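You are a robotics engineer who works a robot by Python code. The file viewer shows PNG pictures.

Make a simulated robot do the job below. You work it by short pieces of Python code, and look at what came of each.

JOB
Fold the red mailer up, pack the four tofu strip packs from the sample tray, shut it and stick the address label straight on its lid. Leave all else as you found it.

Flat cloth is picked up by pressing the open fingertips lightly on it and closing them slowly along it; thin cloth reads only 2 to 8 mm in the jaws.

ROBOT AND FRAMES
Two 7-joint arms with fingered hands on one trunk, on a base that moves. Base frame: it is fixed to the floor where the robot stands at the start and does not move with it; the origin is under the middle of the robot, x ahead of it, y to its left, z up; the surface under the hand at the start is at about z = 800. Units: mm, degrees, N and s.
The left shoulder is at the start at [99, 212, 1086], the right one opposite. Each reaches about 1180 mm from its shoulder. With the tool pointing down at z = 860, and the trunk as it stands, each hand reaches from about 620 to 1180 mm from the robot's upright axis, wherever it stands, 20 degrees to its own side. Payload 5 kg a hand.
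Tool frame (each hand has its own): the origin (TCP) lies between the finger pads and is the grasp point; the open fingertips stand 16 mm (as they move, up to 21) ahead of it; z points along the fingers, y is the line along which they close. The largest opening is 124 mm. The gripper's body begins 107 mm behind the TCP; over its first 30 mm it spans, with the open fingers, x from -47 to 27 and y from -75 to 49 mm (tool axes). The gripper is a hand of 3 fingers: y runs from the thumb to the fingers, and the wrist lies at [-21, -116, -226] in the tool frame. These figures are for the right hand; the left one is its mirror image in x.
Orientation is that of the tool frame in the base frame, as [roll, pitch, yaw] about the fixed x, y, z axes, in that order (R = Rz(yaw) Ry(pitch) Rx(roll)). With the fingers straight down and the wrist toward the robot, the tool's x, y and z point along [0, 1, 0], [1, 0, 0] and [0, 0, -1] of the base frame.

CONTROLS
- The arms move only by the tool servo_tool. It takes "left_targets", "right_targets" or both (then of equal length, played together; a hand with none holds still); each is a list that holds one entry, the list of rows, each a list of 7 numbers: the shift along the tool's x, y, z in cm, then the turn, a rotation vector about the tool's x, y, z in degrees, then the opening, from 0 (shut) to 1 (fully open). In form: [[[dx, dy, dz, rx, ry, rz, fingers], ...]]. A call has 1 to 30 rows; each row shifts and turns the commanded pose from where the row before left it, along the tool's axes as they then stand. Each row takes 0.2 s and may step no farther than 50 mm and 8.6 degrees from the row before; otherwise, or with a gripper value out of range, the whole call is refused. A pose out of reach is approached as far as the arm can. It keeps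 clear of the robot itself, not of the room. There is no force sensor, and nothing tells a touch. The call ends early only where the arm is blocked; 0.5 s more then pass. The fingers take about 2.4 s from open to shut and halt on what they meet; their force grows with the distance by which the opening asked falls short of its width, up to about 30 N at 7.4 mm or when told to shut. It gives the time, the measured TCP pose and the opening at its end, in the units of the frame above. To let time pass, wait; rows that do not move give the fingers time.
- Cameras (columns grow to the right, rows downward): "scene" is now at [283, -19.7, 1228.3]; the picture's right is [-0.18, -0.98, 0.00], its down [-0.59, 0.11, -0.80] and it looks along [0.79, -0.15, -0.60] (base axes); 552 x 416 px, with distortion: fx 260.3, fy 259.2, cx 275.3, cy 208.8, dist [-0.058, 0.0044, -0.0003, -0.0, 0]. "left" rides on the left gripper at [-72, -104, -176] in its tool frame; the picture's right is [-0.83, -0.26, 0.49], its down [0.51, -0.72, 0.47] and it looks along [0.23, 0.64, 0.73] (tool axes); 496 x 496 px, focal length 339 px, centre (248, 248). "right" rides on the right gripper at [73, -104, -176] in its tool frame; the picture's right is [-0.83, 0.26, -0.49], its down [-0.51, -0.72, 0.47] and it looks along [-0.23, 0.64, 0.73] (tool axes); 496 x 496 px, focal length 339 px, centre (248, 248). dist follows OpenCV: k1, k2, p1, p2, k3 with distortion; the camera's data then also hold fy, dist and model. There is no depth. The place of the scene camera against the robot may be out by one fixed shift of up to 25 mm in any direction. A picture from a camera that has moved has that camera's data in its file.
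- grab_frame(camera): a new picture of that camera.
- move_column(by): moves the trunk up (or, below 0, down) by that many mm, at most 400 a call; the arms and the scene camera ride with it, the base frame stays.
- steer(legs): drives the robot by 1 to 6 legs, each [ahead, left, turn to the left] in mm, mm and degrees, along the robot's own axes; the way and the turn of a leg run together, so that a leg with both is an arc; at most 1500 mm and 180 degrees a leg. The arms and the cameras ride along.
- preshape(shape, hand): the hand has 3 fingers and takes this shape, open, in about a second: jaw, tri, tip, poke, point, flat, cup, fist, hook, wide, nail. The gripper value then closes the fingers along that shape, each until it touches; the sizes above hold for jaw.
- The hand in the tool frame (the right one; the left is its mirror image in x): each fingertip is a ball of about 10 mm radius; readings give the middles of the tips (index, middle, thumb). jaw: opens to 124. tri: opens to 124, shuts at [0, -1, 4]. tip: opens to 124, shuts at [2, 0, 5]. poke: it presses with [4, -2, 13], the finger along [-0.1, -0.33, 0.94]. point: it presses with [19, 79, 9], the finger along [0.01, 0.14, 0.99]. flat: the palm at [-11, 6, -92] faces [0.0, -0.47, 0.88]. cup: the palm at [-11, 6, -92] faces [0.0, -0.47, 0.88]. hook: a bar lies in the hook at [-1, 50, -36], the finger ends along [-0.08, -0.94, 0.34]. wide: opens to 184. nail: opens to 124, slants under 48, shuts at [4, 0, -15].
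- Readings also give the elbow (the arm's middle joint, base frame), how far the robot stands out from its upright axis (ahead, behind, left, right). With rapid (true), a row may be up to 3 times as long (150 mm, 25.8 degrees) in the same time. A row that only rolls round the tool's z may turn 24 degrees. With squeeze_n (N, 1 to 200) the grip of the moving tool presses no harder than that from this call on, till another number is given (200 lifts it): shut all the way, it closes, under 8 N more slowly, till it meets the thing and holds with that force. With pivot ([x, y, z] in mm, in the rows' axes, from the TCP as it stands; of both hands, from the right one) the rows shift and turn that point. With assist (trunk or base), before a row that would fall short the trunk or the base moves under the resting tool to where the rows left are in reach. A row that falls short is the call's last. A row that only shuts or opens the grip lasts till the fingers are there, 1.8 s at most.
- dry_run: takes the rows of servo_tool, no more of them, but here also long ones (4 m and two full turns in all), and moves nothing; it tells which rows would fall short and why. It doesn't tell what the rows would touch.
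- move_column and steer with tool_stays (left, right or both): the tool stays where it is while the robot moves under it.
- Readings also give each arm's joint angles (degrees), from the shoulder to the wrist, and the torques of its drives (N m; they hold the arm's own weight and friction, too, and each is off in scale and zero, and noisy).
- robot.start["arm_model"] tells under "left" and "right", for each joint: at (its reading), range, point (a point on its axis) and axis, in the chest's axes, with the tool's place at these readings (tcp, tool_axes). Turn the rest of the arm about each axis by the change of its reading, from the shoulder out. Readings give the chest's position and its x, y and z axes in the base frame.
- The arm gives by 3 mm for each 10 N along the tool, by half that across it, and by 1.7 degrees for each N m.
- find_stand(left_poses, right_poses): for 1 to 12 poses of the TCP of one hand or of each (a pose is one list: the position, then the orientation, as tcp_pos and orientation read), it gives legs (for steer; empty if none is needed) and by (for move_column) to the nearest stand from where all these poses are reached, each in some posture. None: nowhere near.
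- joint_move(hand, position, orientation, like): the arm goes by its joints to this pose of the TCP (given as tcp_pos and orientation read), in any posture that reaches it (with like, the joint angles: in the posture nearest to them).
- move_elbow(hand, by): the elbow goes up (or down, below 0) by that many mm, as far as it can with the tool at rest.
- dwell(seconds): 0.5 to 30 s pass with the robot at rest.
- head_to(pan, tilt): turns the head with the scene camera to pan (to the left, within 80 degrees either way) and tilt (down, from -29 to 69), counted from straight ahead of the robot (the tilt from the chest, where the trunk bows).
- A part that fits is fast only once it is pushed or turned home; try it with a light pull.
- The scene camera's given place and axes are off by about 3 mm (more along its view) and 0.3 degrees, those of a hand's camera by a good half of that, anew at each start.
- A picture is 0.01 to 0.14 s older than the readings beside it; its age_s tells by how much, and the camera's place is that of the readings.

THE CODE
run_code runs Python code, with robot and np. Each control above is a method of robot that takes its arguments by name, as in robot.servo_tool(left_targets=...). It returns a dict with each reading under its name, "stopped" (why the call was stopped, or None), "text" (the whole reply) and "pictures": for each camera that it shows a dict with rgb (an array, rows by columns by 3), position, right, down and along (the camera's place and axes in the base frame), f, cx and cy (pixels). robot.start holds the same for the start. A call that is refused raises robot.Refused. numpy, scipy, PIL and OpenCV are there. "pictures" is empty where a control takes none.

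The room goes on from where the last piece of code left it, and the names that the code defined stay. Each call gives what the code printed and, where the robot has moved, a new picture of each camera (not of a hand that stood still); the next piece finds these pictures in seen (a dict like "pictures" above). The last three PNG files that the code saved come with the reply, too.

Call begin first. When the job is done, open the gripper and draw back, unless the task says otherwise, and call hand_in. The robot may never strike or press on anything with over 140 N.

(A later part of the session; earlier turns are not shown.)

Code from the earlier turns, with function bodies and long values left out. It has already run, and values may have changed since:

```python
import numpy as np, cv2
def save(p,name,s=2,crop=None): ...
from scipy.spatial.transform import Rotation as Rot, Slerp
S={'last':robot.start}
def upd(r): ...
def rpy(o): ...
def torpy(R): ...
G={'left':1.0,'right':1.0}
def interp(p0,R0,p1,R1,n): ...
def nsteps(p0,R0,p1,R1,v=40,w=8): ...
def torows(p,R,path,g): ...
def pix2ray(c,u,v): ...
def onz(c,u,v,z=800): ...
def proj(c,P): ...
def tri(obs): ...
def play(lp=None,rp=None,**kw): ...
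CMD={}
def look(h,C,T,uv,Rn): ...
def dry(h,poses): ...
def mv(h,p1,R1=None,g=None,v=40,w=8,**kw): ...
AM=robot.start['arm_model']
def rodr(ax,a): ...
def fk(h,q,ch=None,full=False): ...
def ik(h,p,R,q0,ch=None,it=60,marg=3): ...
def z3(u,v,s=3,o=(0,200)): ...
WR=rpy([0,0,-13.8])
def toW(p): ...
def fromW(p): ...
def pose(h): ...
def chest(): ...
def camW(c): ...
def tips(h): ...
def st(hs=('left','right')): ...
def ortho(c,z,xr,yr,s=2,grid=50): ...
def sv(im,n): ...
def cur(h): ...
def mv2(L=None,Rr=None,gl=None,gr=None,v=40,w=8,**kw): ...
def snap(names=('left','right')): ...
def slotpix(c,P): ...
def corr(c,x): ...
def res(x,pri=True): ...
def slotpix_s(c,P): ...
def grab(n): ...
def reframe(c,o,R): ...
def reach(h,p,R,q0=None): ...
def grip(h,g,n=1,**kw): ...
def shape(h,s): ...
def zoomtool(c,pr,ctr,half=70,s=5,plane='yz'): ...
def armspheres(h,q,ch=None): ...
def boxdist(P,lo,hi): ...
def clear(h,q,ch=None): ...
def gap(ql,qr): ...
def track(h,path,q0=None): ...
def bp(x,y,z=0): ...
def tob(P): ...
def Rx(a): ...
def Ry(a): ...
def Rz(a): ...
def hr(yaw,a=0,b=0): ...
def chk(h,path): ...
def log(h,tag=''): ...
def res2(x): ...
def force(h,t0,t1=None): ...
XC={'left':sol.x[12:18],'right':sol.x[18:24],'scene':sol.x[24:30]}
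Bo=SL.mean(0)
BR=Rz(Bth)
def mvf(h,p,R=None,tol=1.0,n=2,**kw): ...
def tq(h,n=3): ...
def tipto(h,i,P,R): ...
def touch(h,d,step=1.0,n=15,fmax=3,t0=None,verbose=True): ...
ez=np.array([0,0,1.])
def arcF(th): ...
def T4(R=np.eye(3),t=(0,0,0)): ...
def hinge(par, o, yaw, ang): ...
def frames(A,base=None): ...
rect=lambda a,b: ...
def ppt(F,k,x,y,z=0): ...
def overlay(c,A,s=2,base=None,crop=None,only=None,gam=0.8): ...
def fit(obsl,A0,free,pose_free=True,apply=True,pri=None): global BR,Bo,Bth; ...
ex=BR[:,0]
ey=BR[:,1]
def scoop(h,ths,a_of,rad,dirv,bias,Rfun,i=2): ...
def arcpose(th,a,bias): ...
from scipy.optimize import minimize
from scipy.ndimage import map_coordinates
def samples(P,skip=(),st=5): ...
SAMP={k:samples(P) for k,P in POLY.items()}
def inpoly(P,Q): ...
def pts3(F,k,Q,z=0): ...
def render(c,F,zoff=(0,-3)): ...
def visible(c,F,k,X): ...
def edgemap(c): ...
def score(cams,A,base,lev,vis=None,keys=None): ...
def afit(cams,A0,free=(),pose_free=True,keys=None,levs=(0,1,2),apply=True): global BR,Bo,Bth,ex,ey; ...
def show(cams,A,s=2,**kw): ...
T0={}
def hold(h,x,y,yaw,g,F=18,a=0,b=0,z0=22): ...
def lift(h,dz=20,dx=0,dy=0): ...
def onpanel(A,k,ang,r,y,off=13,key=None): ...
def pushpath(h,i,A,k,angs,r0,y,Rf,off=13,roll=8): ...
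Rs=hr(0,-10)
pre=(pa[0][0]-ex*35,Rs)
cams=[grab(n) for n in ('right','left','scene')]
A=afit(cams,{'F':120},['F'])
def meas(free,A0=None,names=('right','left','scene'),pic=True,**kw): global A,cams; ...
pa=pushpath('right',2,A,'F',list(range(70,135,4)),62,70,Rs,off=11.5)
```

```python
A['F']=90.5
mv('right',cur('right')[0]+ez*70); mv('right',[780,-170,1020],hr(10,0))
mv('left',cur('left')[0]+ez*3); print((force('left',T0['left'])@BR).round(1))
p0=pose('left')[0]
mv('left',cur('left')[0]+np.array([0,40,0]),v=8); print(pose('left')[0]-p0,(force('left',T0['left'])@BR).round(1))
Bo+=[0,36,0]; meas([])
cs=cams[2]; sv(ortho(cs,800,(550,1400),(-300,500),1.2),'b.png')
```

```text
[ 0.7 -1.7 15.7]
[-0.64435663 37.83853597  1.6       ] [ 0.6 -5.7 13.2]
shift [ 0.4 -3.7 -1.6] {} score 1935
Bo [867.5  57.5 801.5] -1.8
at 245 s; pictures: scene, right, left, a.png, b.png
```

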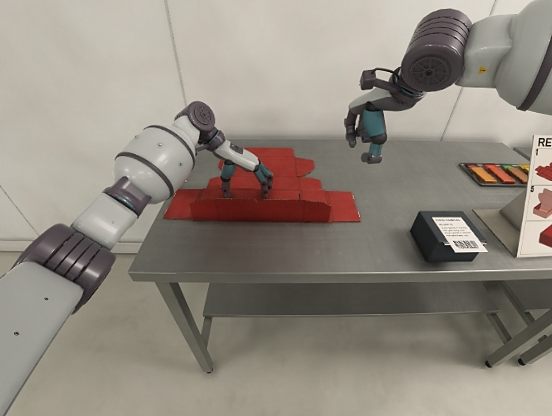

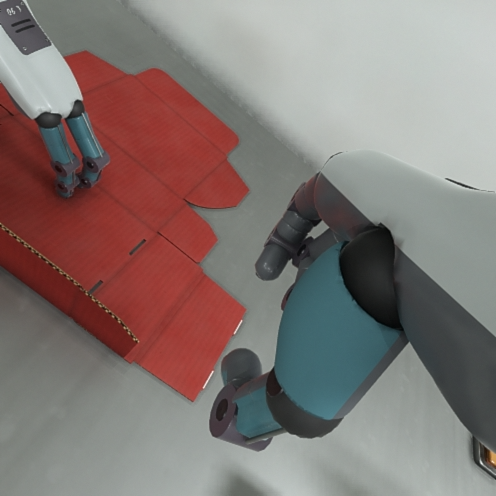

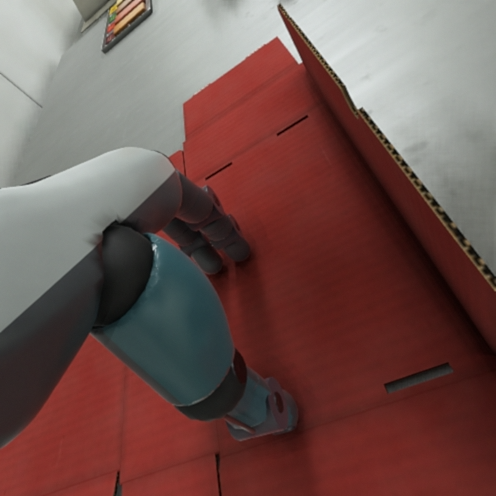

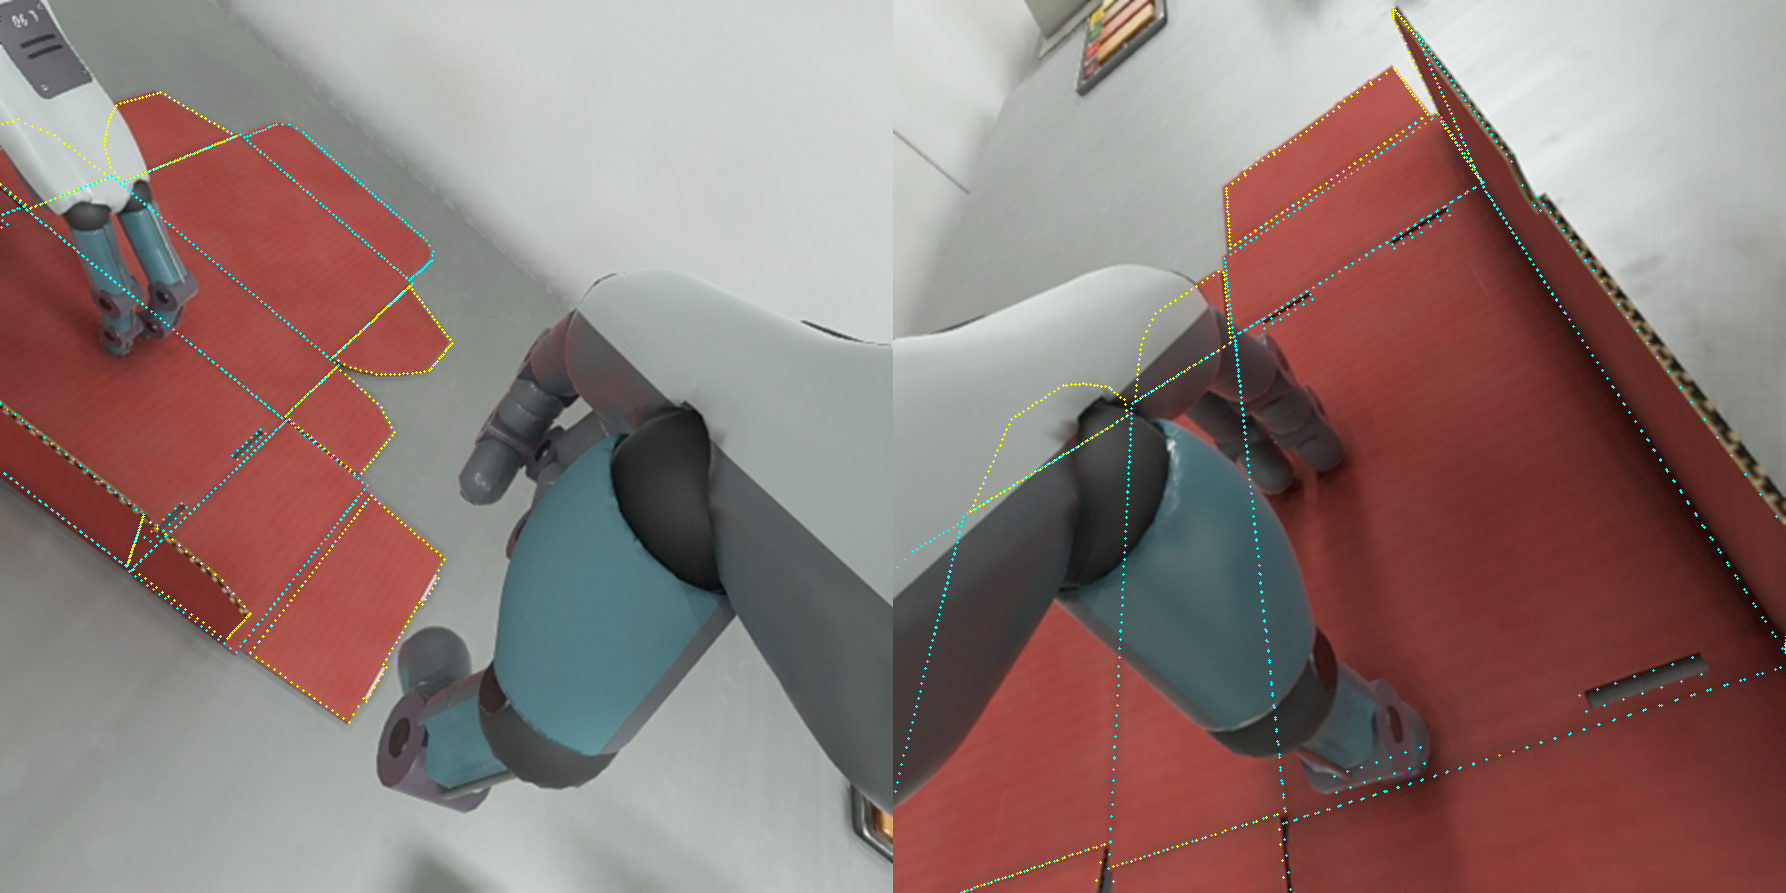

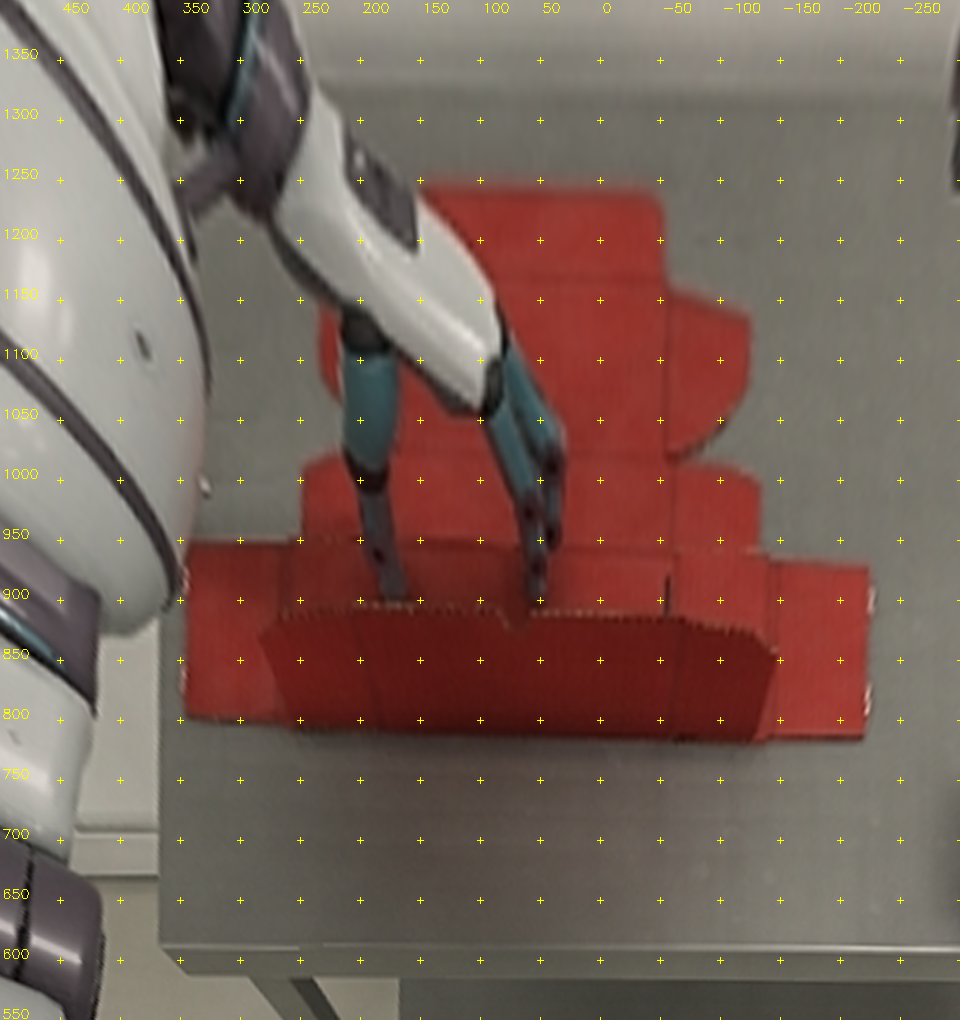

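```python
lift('left',110); shape('left','flat'); upd(robot.dwell(seconds=1)); print(S['last']['left_fingertips'])
FT=np.array(S['last']['left_fingertips'])
fT=np.array([0,0.882,0.471]); nT=np.array([0,-0.471,0.882])
def paddleR(phi,sig,up=0):
    m=np.array([-np.sin(np.radians(phi)),0,np.cos(np.radians(phi))]); u=np.array([np.cos(np.radians(phi)),0,np.sin(np.radians(phi))]); y=np.array([0,1.,0])
    f=-y*np.cos(np.radians(sig))+m*np.sin(np.radians(sig)); n=m*np.cos(np.radians(sig))+y*np.sin(np.radians(sig))
    f=Rot.from_rotvec(n*np.radians(up)).apply(f)
    return BR@np.stack([f,n,np.cross(f,n)],1)@np.stack([fT,nT,np.cross(fT,nT)],1).T
def paddle(th,phi,sig,r,y,up=0,base=None):
    R=paddleR(phi,sig,up); F=frames({'B':th},base); return ppt(F,'B',r,y,-11.5)-R@FT[0],R
baseN=T4(np.eye(3),[867,282,801.5])
cp,cR=chest()
def chs(dx,dy,hd,dz=0): return Rz(hd)@cp+[dx,dy,dz],Rz(hd)@cR
def trackc(h,path,q0,ch):
    q=np.array(q0,float); p,R=fk(h,q,ch); cl={}; err=0; qs=[]
    for j,e in enumerate(path):
        for pp,RR in interp(p,R,e[0],e[1],nsteps(p,R,np.array(e[0]),e[1],60,15)):
            q,e1,e2=ik(h,pp,RR,q,ch)
            if j>0:
                err=max(err,e1,e2*5)
                for k,v in clear(h,q,ch).items(): cl[k]=min(cl.get(k,999),v)
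        p,R=np.array(e[0]),e[1]; qs.append(q)
    return qs,round(err,1),cl
for dx,dy,hd in ((50,250,0),(100,350,0),(100,450,-15),(150,550,-25)):
    ch=chs(dx,dy,hd)
    path=[paddle(t,t,15,62,95,base=baseN) for t in (-10,0,30,60,90,115,135)]
    qs,err,cl=trackc('left',path,S['last']['left_joint angles'],ch); print((dx,dy,hd),err,cl)
    for q in qs[1::2]+[qs[-1]]: print('   ',q.round(),fk('left',q,ch,True)[2][[3,5]].round().tolist())
    qs,err,cl=trackc('right',[(np.array([830,262,900.]),hr(90)),(np.array([830,262,815.]),hr(90))],S['last']['right_joint angles'],ch); print('  R',err,cl,qs[-1].round())
```

```text
[[-16.1, 118.3, -30.1], [14.6, 130.5, -23.5], [-53.0, 67.9, -58.0]]
(50, 250, 0) 723.0 {'table': 11, 'disp': 607, 'card': 869}
    [   1.   13.    2.  110.   98.  -42. -169.] [[-73.0, 573.0, 741.0], [353.0, 561.0, 621.0]]
    [  88.  -20.   76.   63.  161. -112. -169.] [[520.0, 329.0, 901.0], [855.0, 594.0, 782.0]]
    [ 124.  -14.  144.   50.  161. -112. -140.] [[607.0, 368.0, 1142.0], [960.0, 476.0, 897.0]]
    [ 120.  -11.  144.   37.  161. -112. -136.] [[608.0, 386.0, 1103.0], [992.0, 449.0, 891.0]]
  R 94.7 {'table': 38, 'disp': 380, 'card': 538} [ 148.   20. -144.  104. -101.    2. -169.]
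(100, 350, 0) 190.7 {'table': 74, 'disp': 770, 'card': 999}
    [  87.   15.  -72.   20.   16.  105. -115.] [[576.0, 648.0, 891.0], [956.0, 648.0, 664.0]]
    [  96.   15.  -78.   20.   -6.  106. -168.] [[612.0, 653.0, 956.0], [1019.0, 656.0, 781.0]]
    [  76.   18.  -16.   68.  -76.  112. -169.] [[527.0, 698.0, 848.0], [957.0, 656.0, 944.0]]
    [  74.   18.  -14.   81.  -87.  112. -169.] [[513.0, 700.0, 834.0], [913.0, 633.0, 1011.0]]
  R 96.5 {'table': 37, 'disp': 383, 'card': 530} [ 149.   33. -144.  113. -110.    7. -169.]
(100, 450, -15) 146.9 {'table': 78, 'disp': 779, 'card': 999}
    [  76.   28.  -53.   37.    9.   94. -119.] [[594.0, 744.0, 856.0], [976.0, 650.0, 653.0]]
    [  91.   23.  -61.   20.  -16.  108. -167.] [[661.0, 684.0, 938.0], [1067.0, 655.0, 763.0]]
    [  69.   23.   -4.   73.  -78.  112. -169.] [[567.0, 734.0, 824.0], [988.0, 657.0, 938.0]]
    [  67.   23.   -3.   87.  -90.  112. -169.] [[555.0, 738.0, 814.0], [940.0, 637.0, 1008.0]]
  R 80.4 {'table': 39, 'disp': 376, 'card': 575} [ 143.   20. -144.   89. -161.  -33. -119.]
(150, 550, -25) 130.3 {'table': 87, 'disp': 797, 'card': 999}
    [  55.   28.  -17.   60.  -13.   80. -114.] [[582.0, 814.0, 773.0], [976.0, 650.0, 653.0]]
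    [  72.   28.  -22.   45.  -38.  110. -159.] [[679.0, 768.0, 848.0], [1093.0, 646.0, 748.0]]
    [  62.   22.    5.   82.  -81.  112. -169.] [[618.0, 766.0, 789.0], [1024.0, 654.0, 929.0]]
    [  57.   24.    5.   93.  -91.  110. -169.] [[594.0, 793.0, 776.0], [972.0, 657.0, 964.0]]
  R 86.4 {'table': 42, 'disp': 397, 'card': 604} [ 143.   17. -144.   88. -161.  -38. -124.]
at 248 s; pictures: scene, left
```

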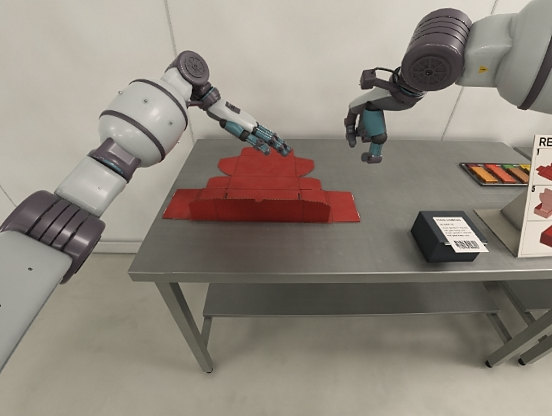

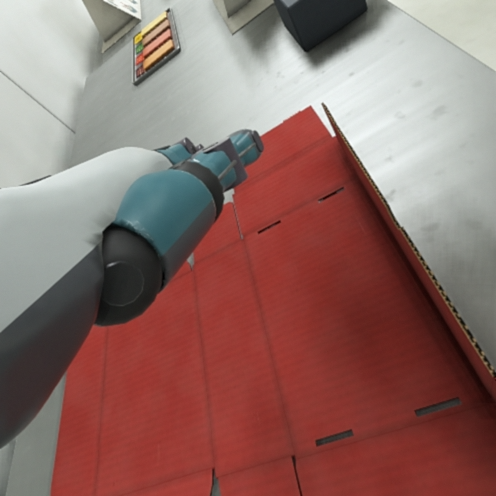

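```python
rng=np.random.default_rng(0)
def qmarg(h,q): rg=np.array(AM[h]['range']); return float(np.minimum(q-rg[:,0],rg[:,1]-q).min())
def starts(h,p,R,ch=None,n=14):
    out=[]
    for i in range(n):
        q0=np.array([90,35,-45,85,0,0,0.])+rng.normal(size=7)*[20,15,30,15,0,0,0]; q0[4:]=rng.uniform(-1,1,3)*[150,100,160]
        q,e1,e2=ik(h,p,R,q0,ch,it=80)
        if e1<2 and e2<1 and not any(np.abs(q-o).max()<25 for o in out): out.append(q)
    return out
def plan(h,path,ch=None,n=14,top=2):
    res_=[]
    for q0 in starts(h,path[0][0],path[0][1],ch,n):
        qs,err,cl=trackc(h,path,q0,ch or chest())
        res_.append((err,-min(qmarg(h,q) for q in qs),cl,qs))
    res_.sort(key=lambda r:(round(r[0]/3),r[1]))
    for r in res_[:top]: print('  ',h,'err',r[0],'marg',round(-r[1]),r[2],r[3][0].round().astype(int).tolist(),'->',r[3][-1].round().astype(int).tolist())
    return res_
for dx,dy,hd in ((50,250,0),(100,350,0),(100,450,-15),(150,550,-25)):
    ch=chs(dx,dy,hd); print((dx,dy,hd))
    path=[paddle(t,t,15,62,95,base=baseN) for t in (-10,0,30,60,90,115,135)]
    plan('left',path,ch)
    plan('right',[(np.array([830,262,900.]),hr(90)),(np.array([830,262,815.]),hr(90))],ch,top=1)
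```

```text
(50, 250, 0)
   right err 0.0 marg 39 {'table': 61, 'disp': 138, 'card': 400} [102, 29, -63, 86, 93, -76, -37] -> [97, 29, -64, 85, 90, -71, -41]
(100, 350, 0)
   left err 109.0 marg 3 {'table': 81, 'disp': 806, 'card': 999} [87, 7, -32, 5, 161, -108, 77] -> [106, 25, -87, 40, 143, -98, -57]
   left err 114.7 marg 3 {'table': 76, 'disp': 804, 'card': 999} [89, 14, -92, 17, -142, -104, 70] -> [110, 8, -144, 9, -161, -112, -71]
   right err 0.0 marg 47 {'table': 61, 'disp': 215, 'card': 419} [123, 45, -94, 97, 115, -58, -44] -> [117, 45, -96, 96, 112, -52, -48]
(100, 450, -15)
   left err 28.0 marg 3 {'table': 88, 'disp': 806, 'card': 999} [64, 22, -18, 46, 161, -85, 80] -> [103, 44, -84, 59, 145, -85, -51]
   left err 39.1 marg 3 {'table': 88, 'disp': 813, 'card': 999} [86, 36, -90, 46, -138, -91, 55] -> [124, 32, -144, 52, -161, -86, -77]
   right err 0.0 marg 46 {'table': 61, 'disp': 255, 'card': 504} [116, 32, -84, 86, -67, 69, 125] -> [111, 31, -86, 84, -69, 65, 122]
(150, 550, -25)
   left err 0.2 marg 3 {'table': 87, 'disp': 806, 'card': 999} [50, 16, 3, 66, 147, -77, 84] -> [66, 38, -19, 78, 106, -96, -27]
   left err 44.1 marg 3 {'table': 88, 'disp': 807, 'card': 999} [67, 44, -61, 66, -150, -76, 49] -> [130, 44, -144, 73, -161, -69, -79]
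   right err 0.0 marg 43 {'table': 61, 'disp': 342, 'card': 572} [127, 28, -101, 84, -50, 64, 111] -> [122, 27, -103, 82, -53, 60, 108]
at 248 s; pictures: none, as the robot has not moved
```

```python
ths=(-10,0,30,60,90,115,135)
for dx,dy,hd,dz in ((200,650,-35,0),(200,650,-35,-60),(250,720,-45,0),(200,600,-25,-60),(280,650,-35,0)):
    ch=chs(dx,dy,hd,dz); print((dx,dy,hd,dz))
    path=[paddle(t,15+t*0.78,17,62,95,base=baseN) for t in ths]
    plan('left',path,ch,n=10)
    plan('right',[(np.array([830,262,900.]),hr(90)),(np.array([830,262,815.]),hr(90))],ch,n=8,top=2)
```

```text
(200, 650, -35, 0)
   left err 0.0 marg 3 {'table': 86, 'disp': 806, 'card': 999} [46, 24, -6, 66, 161, -81, 57] -> [57, 38, -10, 84, 111, -94, -11]
   left err 26.6 marg 3 {'table': 85, 'disp': 803, 'card': 999} [79, 49, -89, 66, -135, -90, 20] -> [131, 51, -144, 81, -161, -67, -67]
   right err 0.0 marg 26 {'table': 61, 'disp': 410, 'card': 621} [138, 20, -119, 79, -31, 63, 92] -> [132, 19, -121, 78, -33, 59, 89]
   right err 0.0 marg 3 {'table': 61, 'disp': 405, 'card': 655} [89, 9, -35, 79, 80, -112, -66] -> [84, 10, -37, 78, 77, -107, -72]
(200, 650, -35, -60)
   left err 0.0 marg 3 {'table': 86, 'disp': 806, 'card': 999} [45, 26, -4, 75, 161, -74, 62] -> [59, 38, -8, 88, 112, -96, -5]
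   left err 36.8 marg 3 {'table': 79, 'disp': 800, 'card': 999} [99, 52, -117, 75, -120, -94, 12] -> [136, 53, -144, 84, -161, -67, -64]
   right err 0.0 marg 27 {'table': 61, 'disp': 405, 'card': 621} [142, 21, -118, 80, -29, 67, 94] -> [137, 20, -120, 79, -31, 62, 91]
   right err 0.0 marg 8 {'table': 61, 'disp': 412, 'card': 626} [145, 19, -122, 79, 156, -65, -89] -> [139, 19, -124, 79, 154, -61, -91]
(250, 720, -45, 0)
   left err 0.0 marg 3 {'table': 86, 'disp': 806, 'card': 999} [36, 24, 2, 77, 161, -74, 54] -> [44, 40, 0, 95, 110, -87, -6]
   left err 28.6 marg 3 {'table': 81, 'disp': 801, 'card': 999} [56, 53, -58, 77, -145, -79, 18] -> [133, 62, -144, 92, -161, -57, -69]
   right err 0.0 marg 33 {'table': 61, 'disp': 400, 'card': 638} [119, 18, -88, 74, 123, -82, -80] -> [114, 18, -90, 72, 120, -79, -84]
   right err 0.0 marg 18 {'table': 61, 'disp': 425, 'card': 644} [134, 15, -114, 74, 146, -71, -92] -> [129, 14, -116, 72, 144, -67, -95]
(200, 600, -25, -60)
   left err 0.0 marg 6 {'table': 86, 'disp': 806, 'card': 999} [50, 16, -2, 72, 148, -80, 71] -> [65, 27, -8, 84, 104, -106, -4]
   left err 28.7 marg 3 {'table': 85, 'disp': 802, 'card': 999} [66, 42, -56, 72, -161, -77, 38] -> [136, 43, -144, 82, -161, -71, -64]
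   right err 0.0 marg 32 {'table': 61, 'disp': 298, 'card': 562} [113, 36, -72, 91, 114, -83, -59] -> [107, 36, -75, 91, 110, -78, -62]
   right err 0.0 marg 16 {'table': 60, 'disp': 321, 'card': 583} [97, 27, -46, 91, 98, -99, -54] -> [91, 28, -48, 91, 94, -95, -59]
(280, 650, -35, 0)
   left err 0.0 marg 4 {'table': 86, 'disp': 806, 'card': 999} [36, 23, -5, 80, 160, -75, 56] -> [47, 36, -6, 98, 108, -91, -6]
   left err 33.0 marg 3 {'table': 80, 'disp': 799, 'card': 999} [52, 47, -50, 80, -158, -76, 25] -> [132, 55, -144, 95, -161, -56, -71]
   right err 0.0 marg 30 {'table': 61, 'disp': 334, 'card': 593} [105, 32, -70, 94, 109, -85, -63] -> [100, 32, -72, 92, 105, -81, -67]
   right err 0.0 marg 16 {'table': 61, 'disp': 354, 'card': 612} [92, 25, -50, 94, -83, 99, 120] -> [87, 26, -52, 92, -87, 95, 115]
at 248 s; pictures: none, as the robot has not moved
```

```python
mv('left',[830,190,1020],hr(-50))
for dx,dy,hd,dz in ((200,620,-30,-40),(220,680,-38,-40)):
    ch=chs(dx,dy,hd,dz); print((dx,dy,hd,dz))
    path=[paddle(t,38+t*0.58,17,62,95,base=baseN) for t in ths]
    plan('left',path,ch,n=12,top=3)
    plan('right',[(np.array([830,37,900.]),hr(90)),(np.array([830,37,815.]),hr(90)),(np.array([830,262,815.]),hr(90))],ch,n=10,top=3)
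```

```text
(200, 620, -30, -40)
   left err 0.0 marg 3 {'table': 86, 'disp': 807, 'card': 999} [59, 30, -22, 58, 161, -94, 38] -> [64, 42, -23, 84, 121, -91, -9]
   left err 24.7 marg 3 {'table': 84, 'disp': 803, 'card': 999} [79, 44, -76, 58, -160, -94, 15] -> [134, 47, -144, 82, -161, -71, -62]
   left err 40.2 marg 3 {'table': 86, 'disp': 803, 'card': 999} [59, 30, -24, 58, -18, 93, -143] -> [58, 20, 7, 90, -82, 112, -169]
   right err 0.0 marg 29 {'table': 61, 'disp': 243, 'card': 454} [130, 34, -104, 62, -43, 86, 86] -> [127, 29, -106, 85, -47, 63, 103]
   right err 0.0 marg 18 {'table': 61, 'disp': 252, 'card': 456} [136, 32, -116, 62, 146, -83, -99] -> [134, 27, -118, 85, 143, -58, -83]
   right err 0.0 marg 12 {'table': 61, 'disp': 255, 'card': 463} [144, 27, -135, 62, -18, 79, 73] -> [144, 20, -134, 85, -18, 53, 84]
(220, 680, -38, -40)
   left err 0.0 marg 3 {'table': 86, 'disp': 807, 'card': 999} [52, 32, -15, 65, 161, -88, 36] -> [56, 45, -16, 90, 120, -86, -6]
   left err 0.0 marg 3 {'table': 86, 'disp': 807, 'card': 999} [110, 42, -144, 65, 63, 108, 169] -> [138, 57, -144, 90, 12, 62, 123]
   left err 25.6 marg 3 {'table': 82, 'disp': 801, 'card': 999} [71, 49, -67, 65, -161, -88, 12] -> [135, 55, -144, 87, -161, -65, -62]
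   right err 0.2 marg 11 {'table': 61, 'disp': 254, 'card': 463} [116, 21, -70, 46, 110, -104, -96] -> [106, 22, -72, 78, 108, -86, -73]
   right err 0.2 marg 6 {'table': 61, 'disp': 253, 'card': 463} [112, 19, -58, 46, -80, 109, 85] -> [99, 19, -60, 78, -82, 94, 109]
   right err 0.2 marg 3 {'table': 61, 'disp': 255, 'card': 463} [141, 13, -144, 46, -6, 88, 63] -> [146, 10, -142, 78, -5, 58, 72]
at 250 s; pictures: scene, left
```

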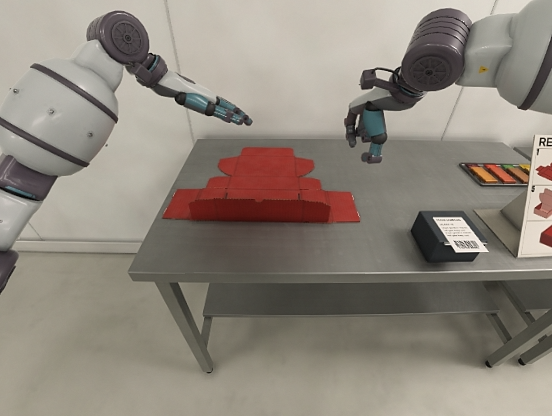

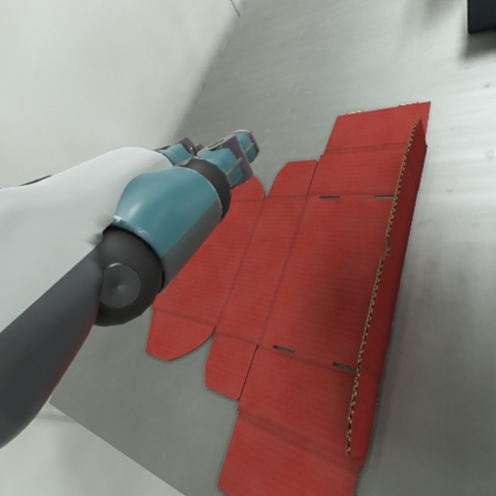

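```python
def basepose():
    x,y,h=S['last']['robot x, y, heading']; p=toW([x,y,0]); return p[0],p[1],h+13.8
def goto(x,y,hd,turn_first=False,**kw):
    bx,by,bh=basepose(); legs=[]
    if turn_first:
        d=Rz(-hd)@np.array([x-bx,y-by,0]); legs=[[0,0,float(hd-bh)],[float(d[0]),float(d[1]),0]]
    else:
        d=Rz(-bh)@np.array([x-bx,y-by,0]); legs=[[float(d[0]),float(d[1]),0],[0,0,float(hd-bh)]]
    legs=[l for l in legs if abs(l[0])+abs(l[1])>3 or abs(l[2])>0.7]
    r=upd(robot.steer(legs=legs,**kw)); CMD.clear(); print('base',np.round(basepose(),1),r['stopped'])
def headat(P):
    bx,by,bh=basepose(); c=grab('scene')['position']; d=Rz(-bh)@(np.array(P)-c)
    upd(robot.head_to(pan=float(np.clip(np.degrees(np.arctan2(d[1],d[0])),-79,79)),tilt=float(np.clip(np.degrees(np.arctan2(-d[2],np.hypot(d[0],d[1]))),-28,68))))
goto(220,670,-36); headat([880,280,820]); st()
SOFF0=XC['scene'][:3].copy()
def grab(n):
    r=robot.grab_frame(camera=n); x=XC[n].copy()
    if n=='scene': x[:3]=Rz(basepose()[2])@SOFF0
    return corr(camW(r['pictures'][n]),x)
meas([]); sv(overlay(cams[2],A,2.5),'b.png')
```

```text
base [216.  661.6 -36.3] None
left [ 996.9  320.1 1018.2] [-179.7   -0.4    1.9] w 119.0 flat q [95, 36, -35, 91, 73, -90, -13] el [ 868.  777. 1003.] tips [[984.5, 201.2, 1047.6], [1015.7, 190.1, 1041.1], [948.3, 249.5, 1075.0]]
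right [ 745.5   58.7 1014.8] [180.   -0.3  63.3] w 50.5 nail q [148, 50, -112, 109, -106, 59, -124] el [ 208.  -21. 1291.] tips [[777.4, 45.8, 1026.4], [734.6, 49.7, 1071.1], [714.0, 77.1, 1029.0]]
t 259.2 stopped None
shift [0.4 2.  0.4] {} score 2281
Bo [867.9  59.5 801.5] -1.4
at 259 s; pictures: scene, right, left, a.png, b.png
```

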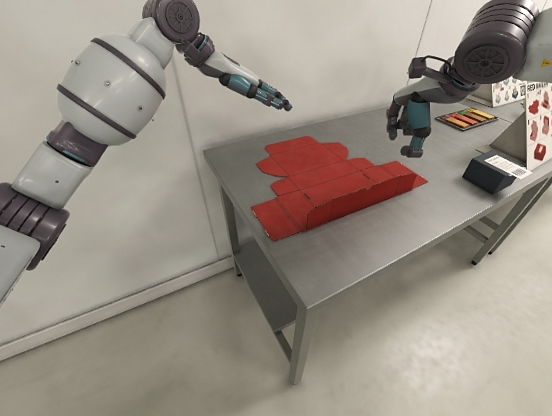

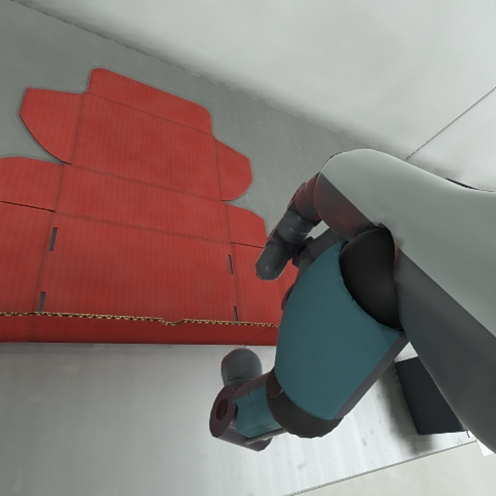

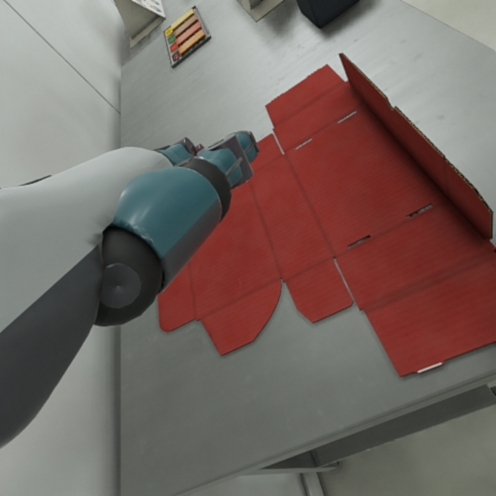

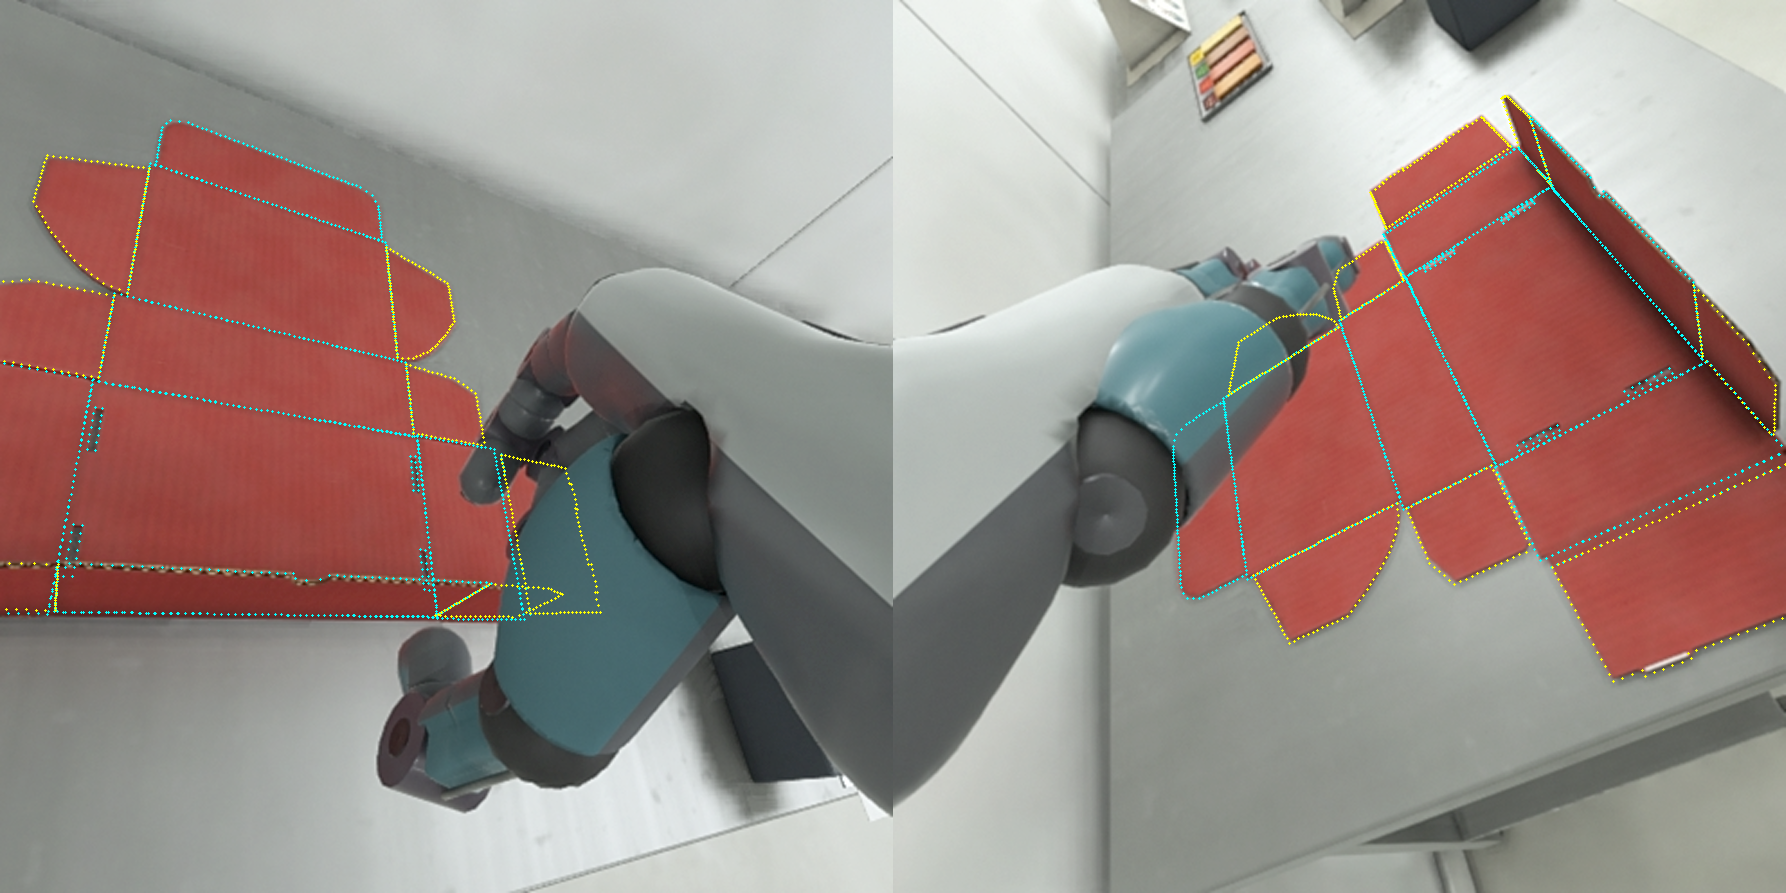

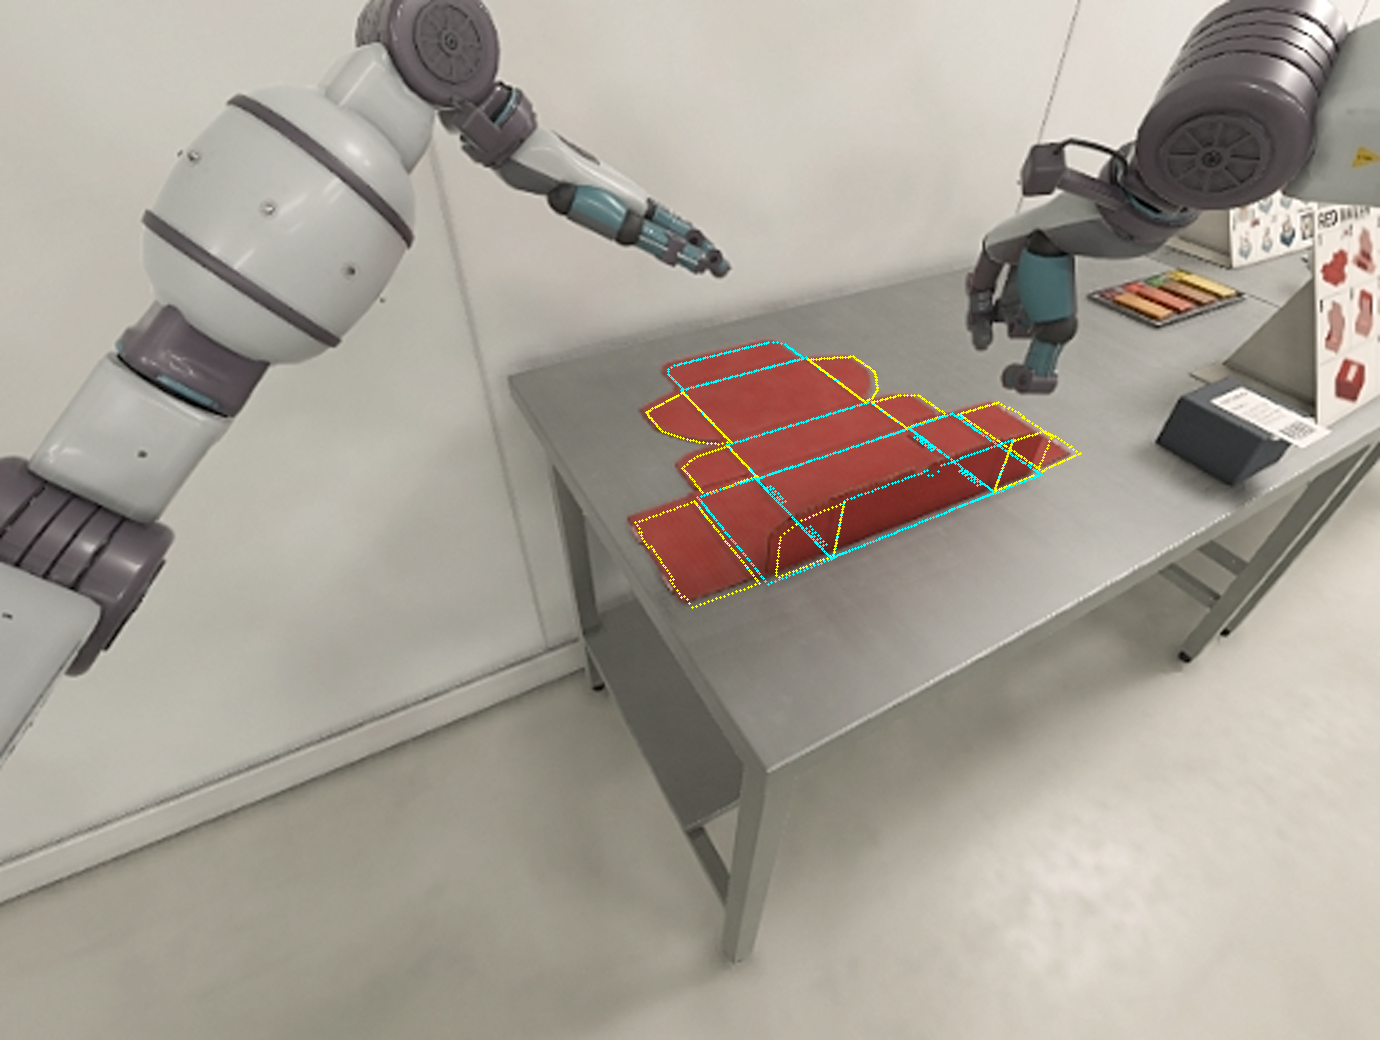

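```python
def fitscene(c=None):
    global SOFF0
    r=robot.grab_frame(camera='scene'); c0=camW(r['pictures']['scene']); E=edgemap(c0)
    x=Rz(basepose()[2])@SOFF0; F=frames(A); cc=corr(c0,np.r_[x,XC['scene'][3:]])
    X=np.vstack([pts3(F,k,SAMP[k])[visible(cc,F,k,pts3(F,k,SAMP[k]))] for k in SAMP])
    def sc(x,lev):
        uv=proj(corr(c0,np.r_[x,XC['scene'][3:]]),X); return -map_coordinates(E[lev],[uv[:,1],uv[:,0]],order=1).sum()+0.2*((x[2]+2.6)**2)
    for lev in (1,2): x=minimize(sc,x,args=(lev,),method='Nelder-Mead',options=dict(initial_simplex=x+np.r_[np.zeros((1,3)),np.eye(3)*4],xatol=0.2,fatol=0.1)).x
    print('scene offset W',x.round(1)); SOFF0=Rz(-basepose()[2])@x
meas([],names=('left','right'),pic=False); fitscene()
def jm(h,p,R,like=None):
    kw={} if like is None else {'like':[float(v) for v in like]}
    r=upd(robot.joint_move(hand=h,position=[float(v) for v in fromW(p)],orientation=[float(v) for v in torpy(WR@R)],**kw)); CMD.pop(h,None)
    print('jm',r['stopped'],np.round(r[h+'_joint angles']).tolist()); return r
pl=(np.array([1000,560,1020.]),hr(-90)); chk('left',[pl]); mv('left',*pl)
shape('right','jaw')
pr=(np.array([835,60,1010.]),hr(90))
rs=plan('right',[pr,(bp(-30,-20,18),hr(90)),(bp(-30,205,18),hr(90))],n=16,top=5)
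```

```text
shift [-1.  -0.3 -0.1] {} score 1609
Bo [866.9  59.2 801.5] -1.5
scene offset W [-8.8 14.8 -4.1]
left err 0.0 {'table': 272, 'disp': 726, 'card': 933} gap 426 [78, 60, -19, 104, 92, -90, -24]
   right err 0.1 marg 21 {'table': 65, 'disp': 261, 'card': 466} [132, 24, -100, 54, -43, 94, 85] -> [122, 22, -104, 77, -49, 67, 97]
   right err 0.1 marg 16 {'table': 65, 'disp': 259, 'card': 466} [126, 25, -85, 54, 126, -99, -91] -> [114, 23, -90, 77, 119, -74, -77]
   right err 0.1 marg 11 {'table': 65, 'disp': 255, 'card': 466} [120, 24, -72, 54, -64, 104, 92] -> [106, 22, -77, 77, -71, 82, 106]
   right err 0.1 marg 5 {'table': 65, 'disp': 254, 'card': 466} [114, 21, -57, 54, 104, -110, -85] -> [97, 19, -61, 77, 97, -91, -72]
   right err 0.1 marg 3 {'table': 65, 'disp': 261, 'card': 466} [148, 15, -144, 54, -5, 86, 67] -> [143, 9, -142, 77, -6, 55, 72]
at 262 s; pictures: scene, right, left
```

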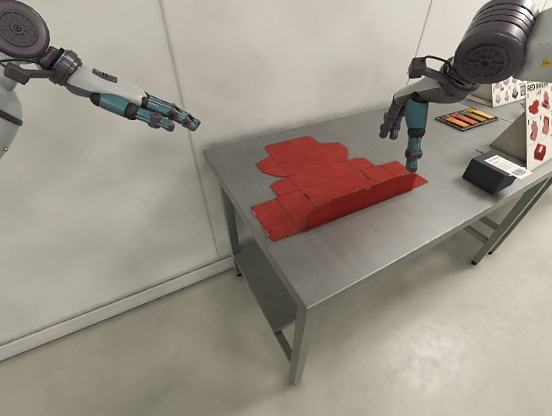

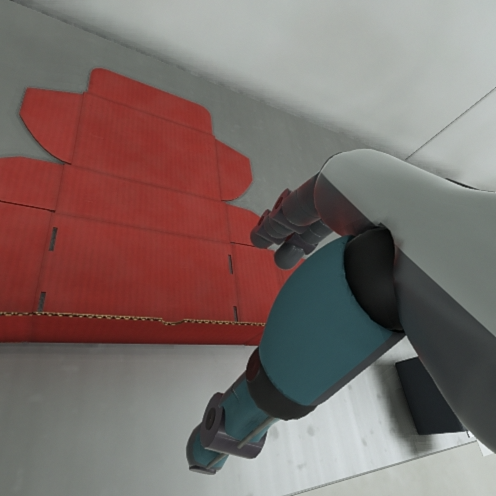

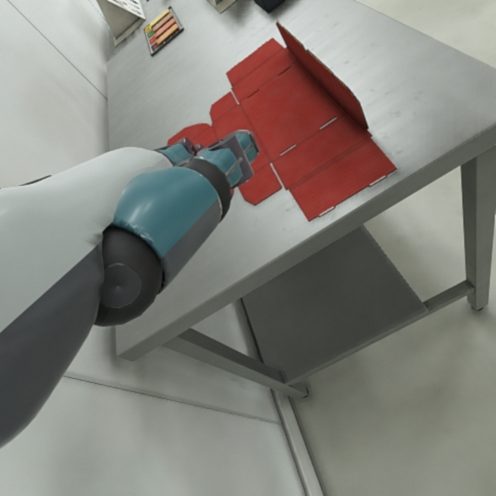

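```python
p,R=pose('right'); mv('right',p+[0,0,70],R)
jm('right',[800,90,1085],hr(80),[126,25,-85,64,120,-99,-85]); st(('right',))
pathR=[(bp(-28,-20,120),hr(90)),(bp(-28,-20,20),hr(90)),(bp(-28,205,18),hr(90))]
chk('right',pathR); print(dry('right',pathR))
```

```text
jm None [126.0, 31.0, -75.0, 68.0, 123.0, -97.0, -71.0]
right [ 800.3   90.2 1085.5] [-180.     0.   168.6] w 121.4 jaw q [126, 31, -75, 68, 123, -97, -71] el [ 376.   12. 1186.] tips [[805.3, 162.5, 1081.4], [830.9, 157.5, 1080.4], [785.9, 19.7, 1083.8]]
t 271.3 stopped None
right err 0.1 {'table': 65, 'disp': 257, 'card': 467} gap 290 [110, 23, -82, 77, 113, -79, -75]
every row is in reach
right fingertips at the last pose, as now bent (base frame): [[969.0, 431.0, 815.0], [993.0, 424.0, 814.0], [939.0, 290.0, 817.0]]
at 271 s; pictures: scene, right
```

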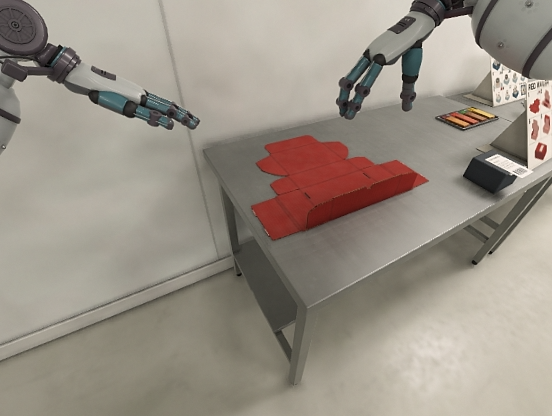

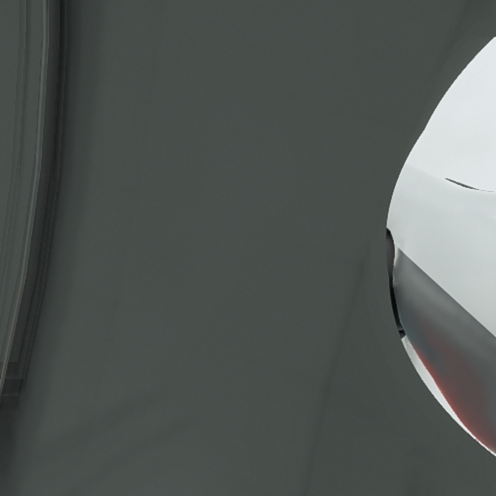

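```python
mv('right',*pathR[0]); mv('right',bp(-28,-20,40),hr(90))
hold('right',-28,-20,90,0.9,F=9,z0=24)
p0=pose('right')[0]; c=cur('right')
mv('right',c[0]+[0,110,0],Rz(0.7)@c[1],v=10); print(pose('right')[0]-p0,(force('right',T0['right'])@BR).round(1))
Bo+=[0,105,0]; meas([],names=('left','scene')); sv(overlay(cams[1],A,2.5),'b.png'); log('right')
```

```text
hold right True [ 0.6 -0.7 13.4] [[-34.0, 47.0, 12.0], [-10.0, 46.0, 13.0], [-27.0, -85.0, 12.0]]
[ 1.05534578e+00  1.08895070e+02 -1.00000000e-01] [ 0.4 -4.5 12.3]
shift [ 1.2 15.7 -2.8] {} score 1195
Bo [868.1 179.9 801.5] -4.3
 cmd [-27.4 -32.1  10. ] got [-24.9 -31.8  16.1] dR [-1.  -0.3  0.2] tipz [12.3 13.3 10.9] [ 66.1   4.9  64.7   4.  -67.1   4. ] [46.14, -0.75, 13.78, 5.59, 0.5, -0.2, 0.22]
at 284 s; pictures: scene, right, a.png, b.png
```

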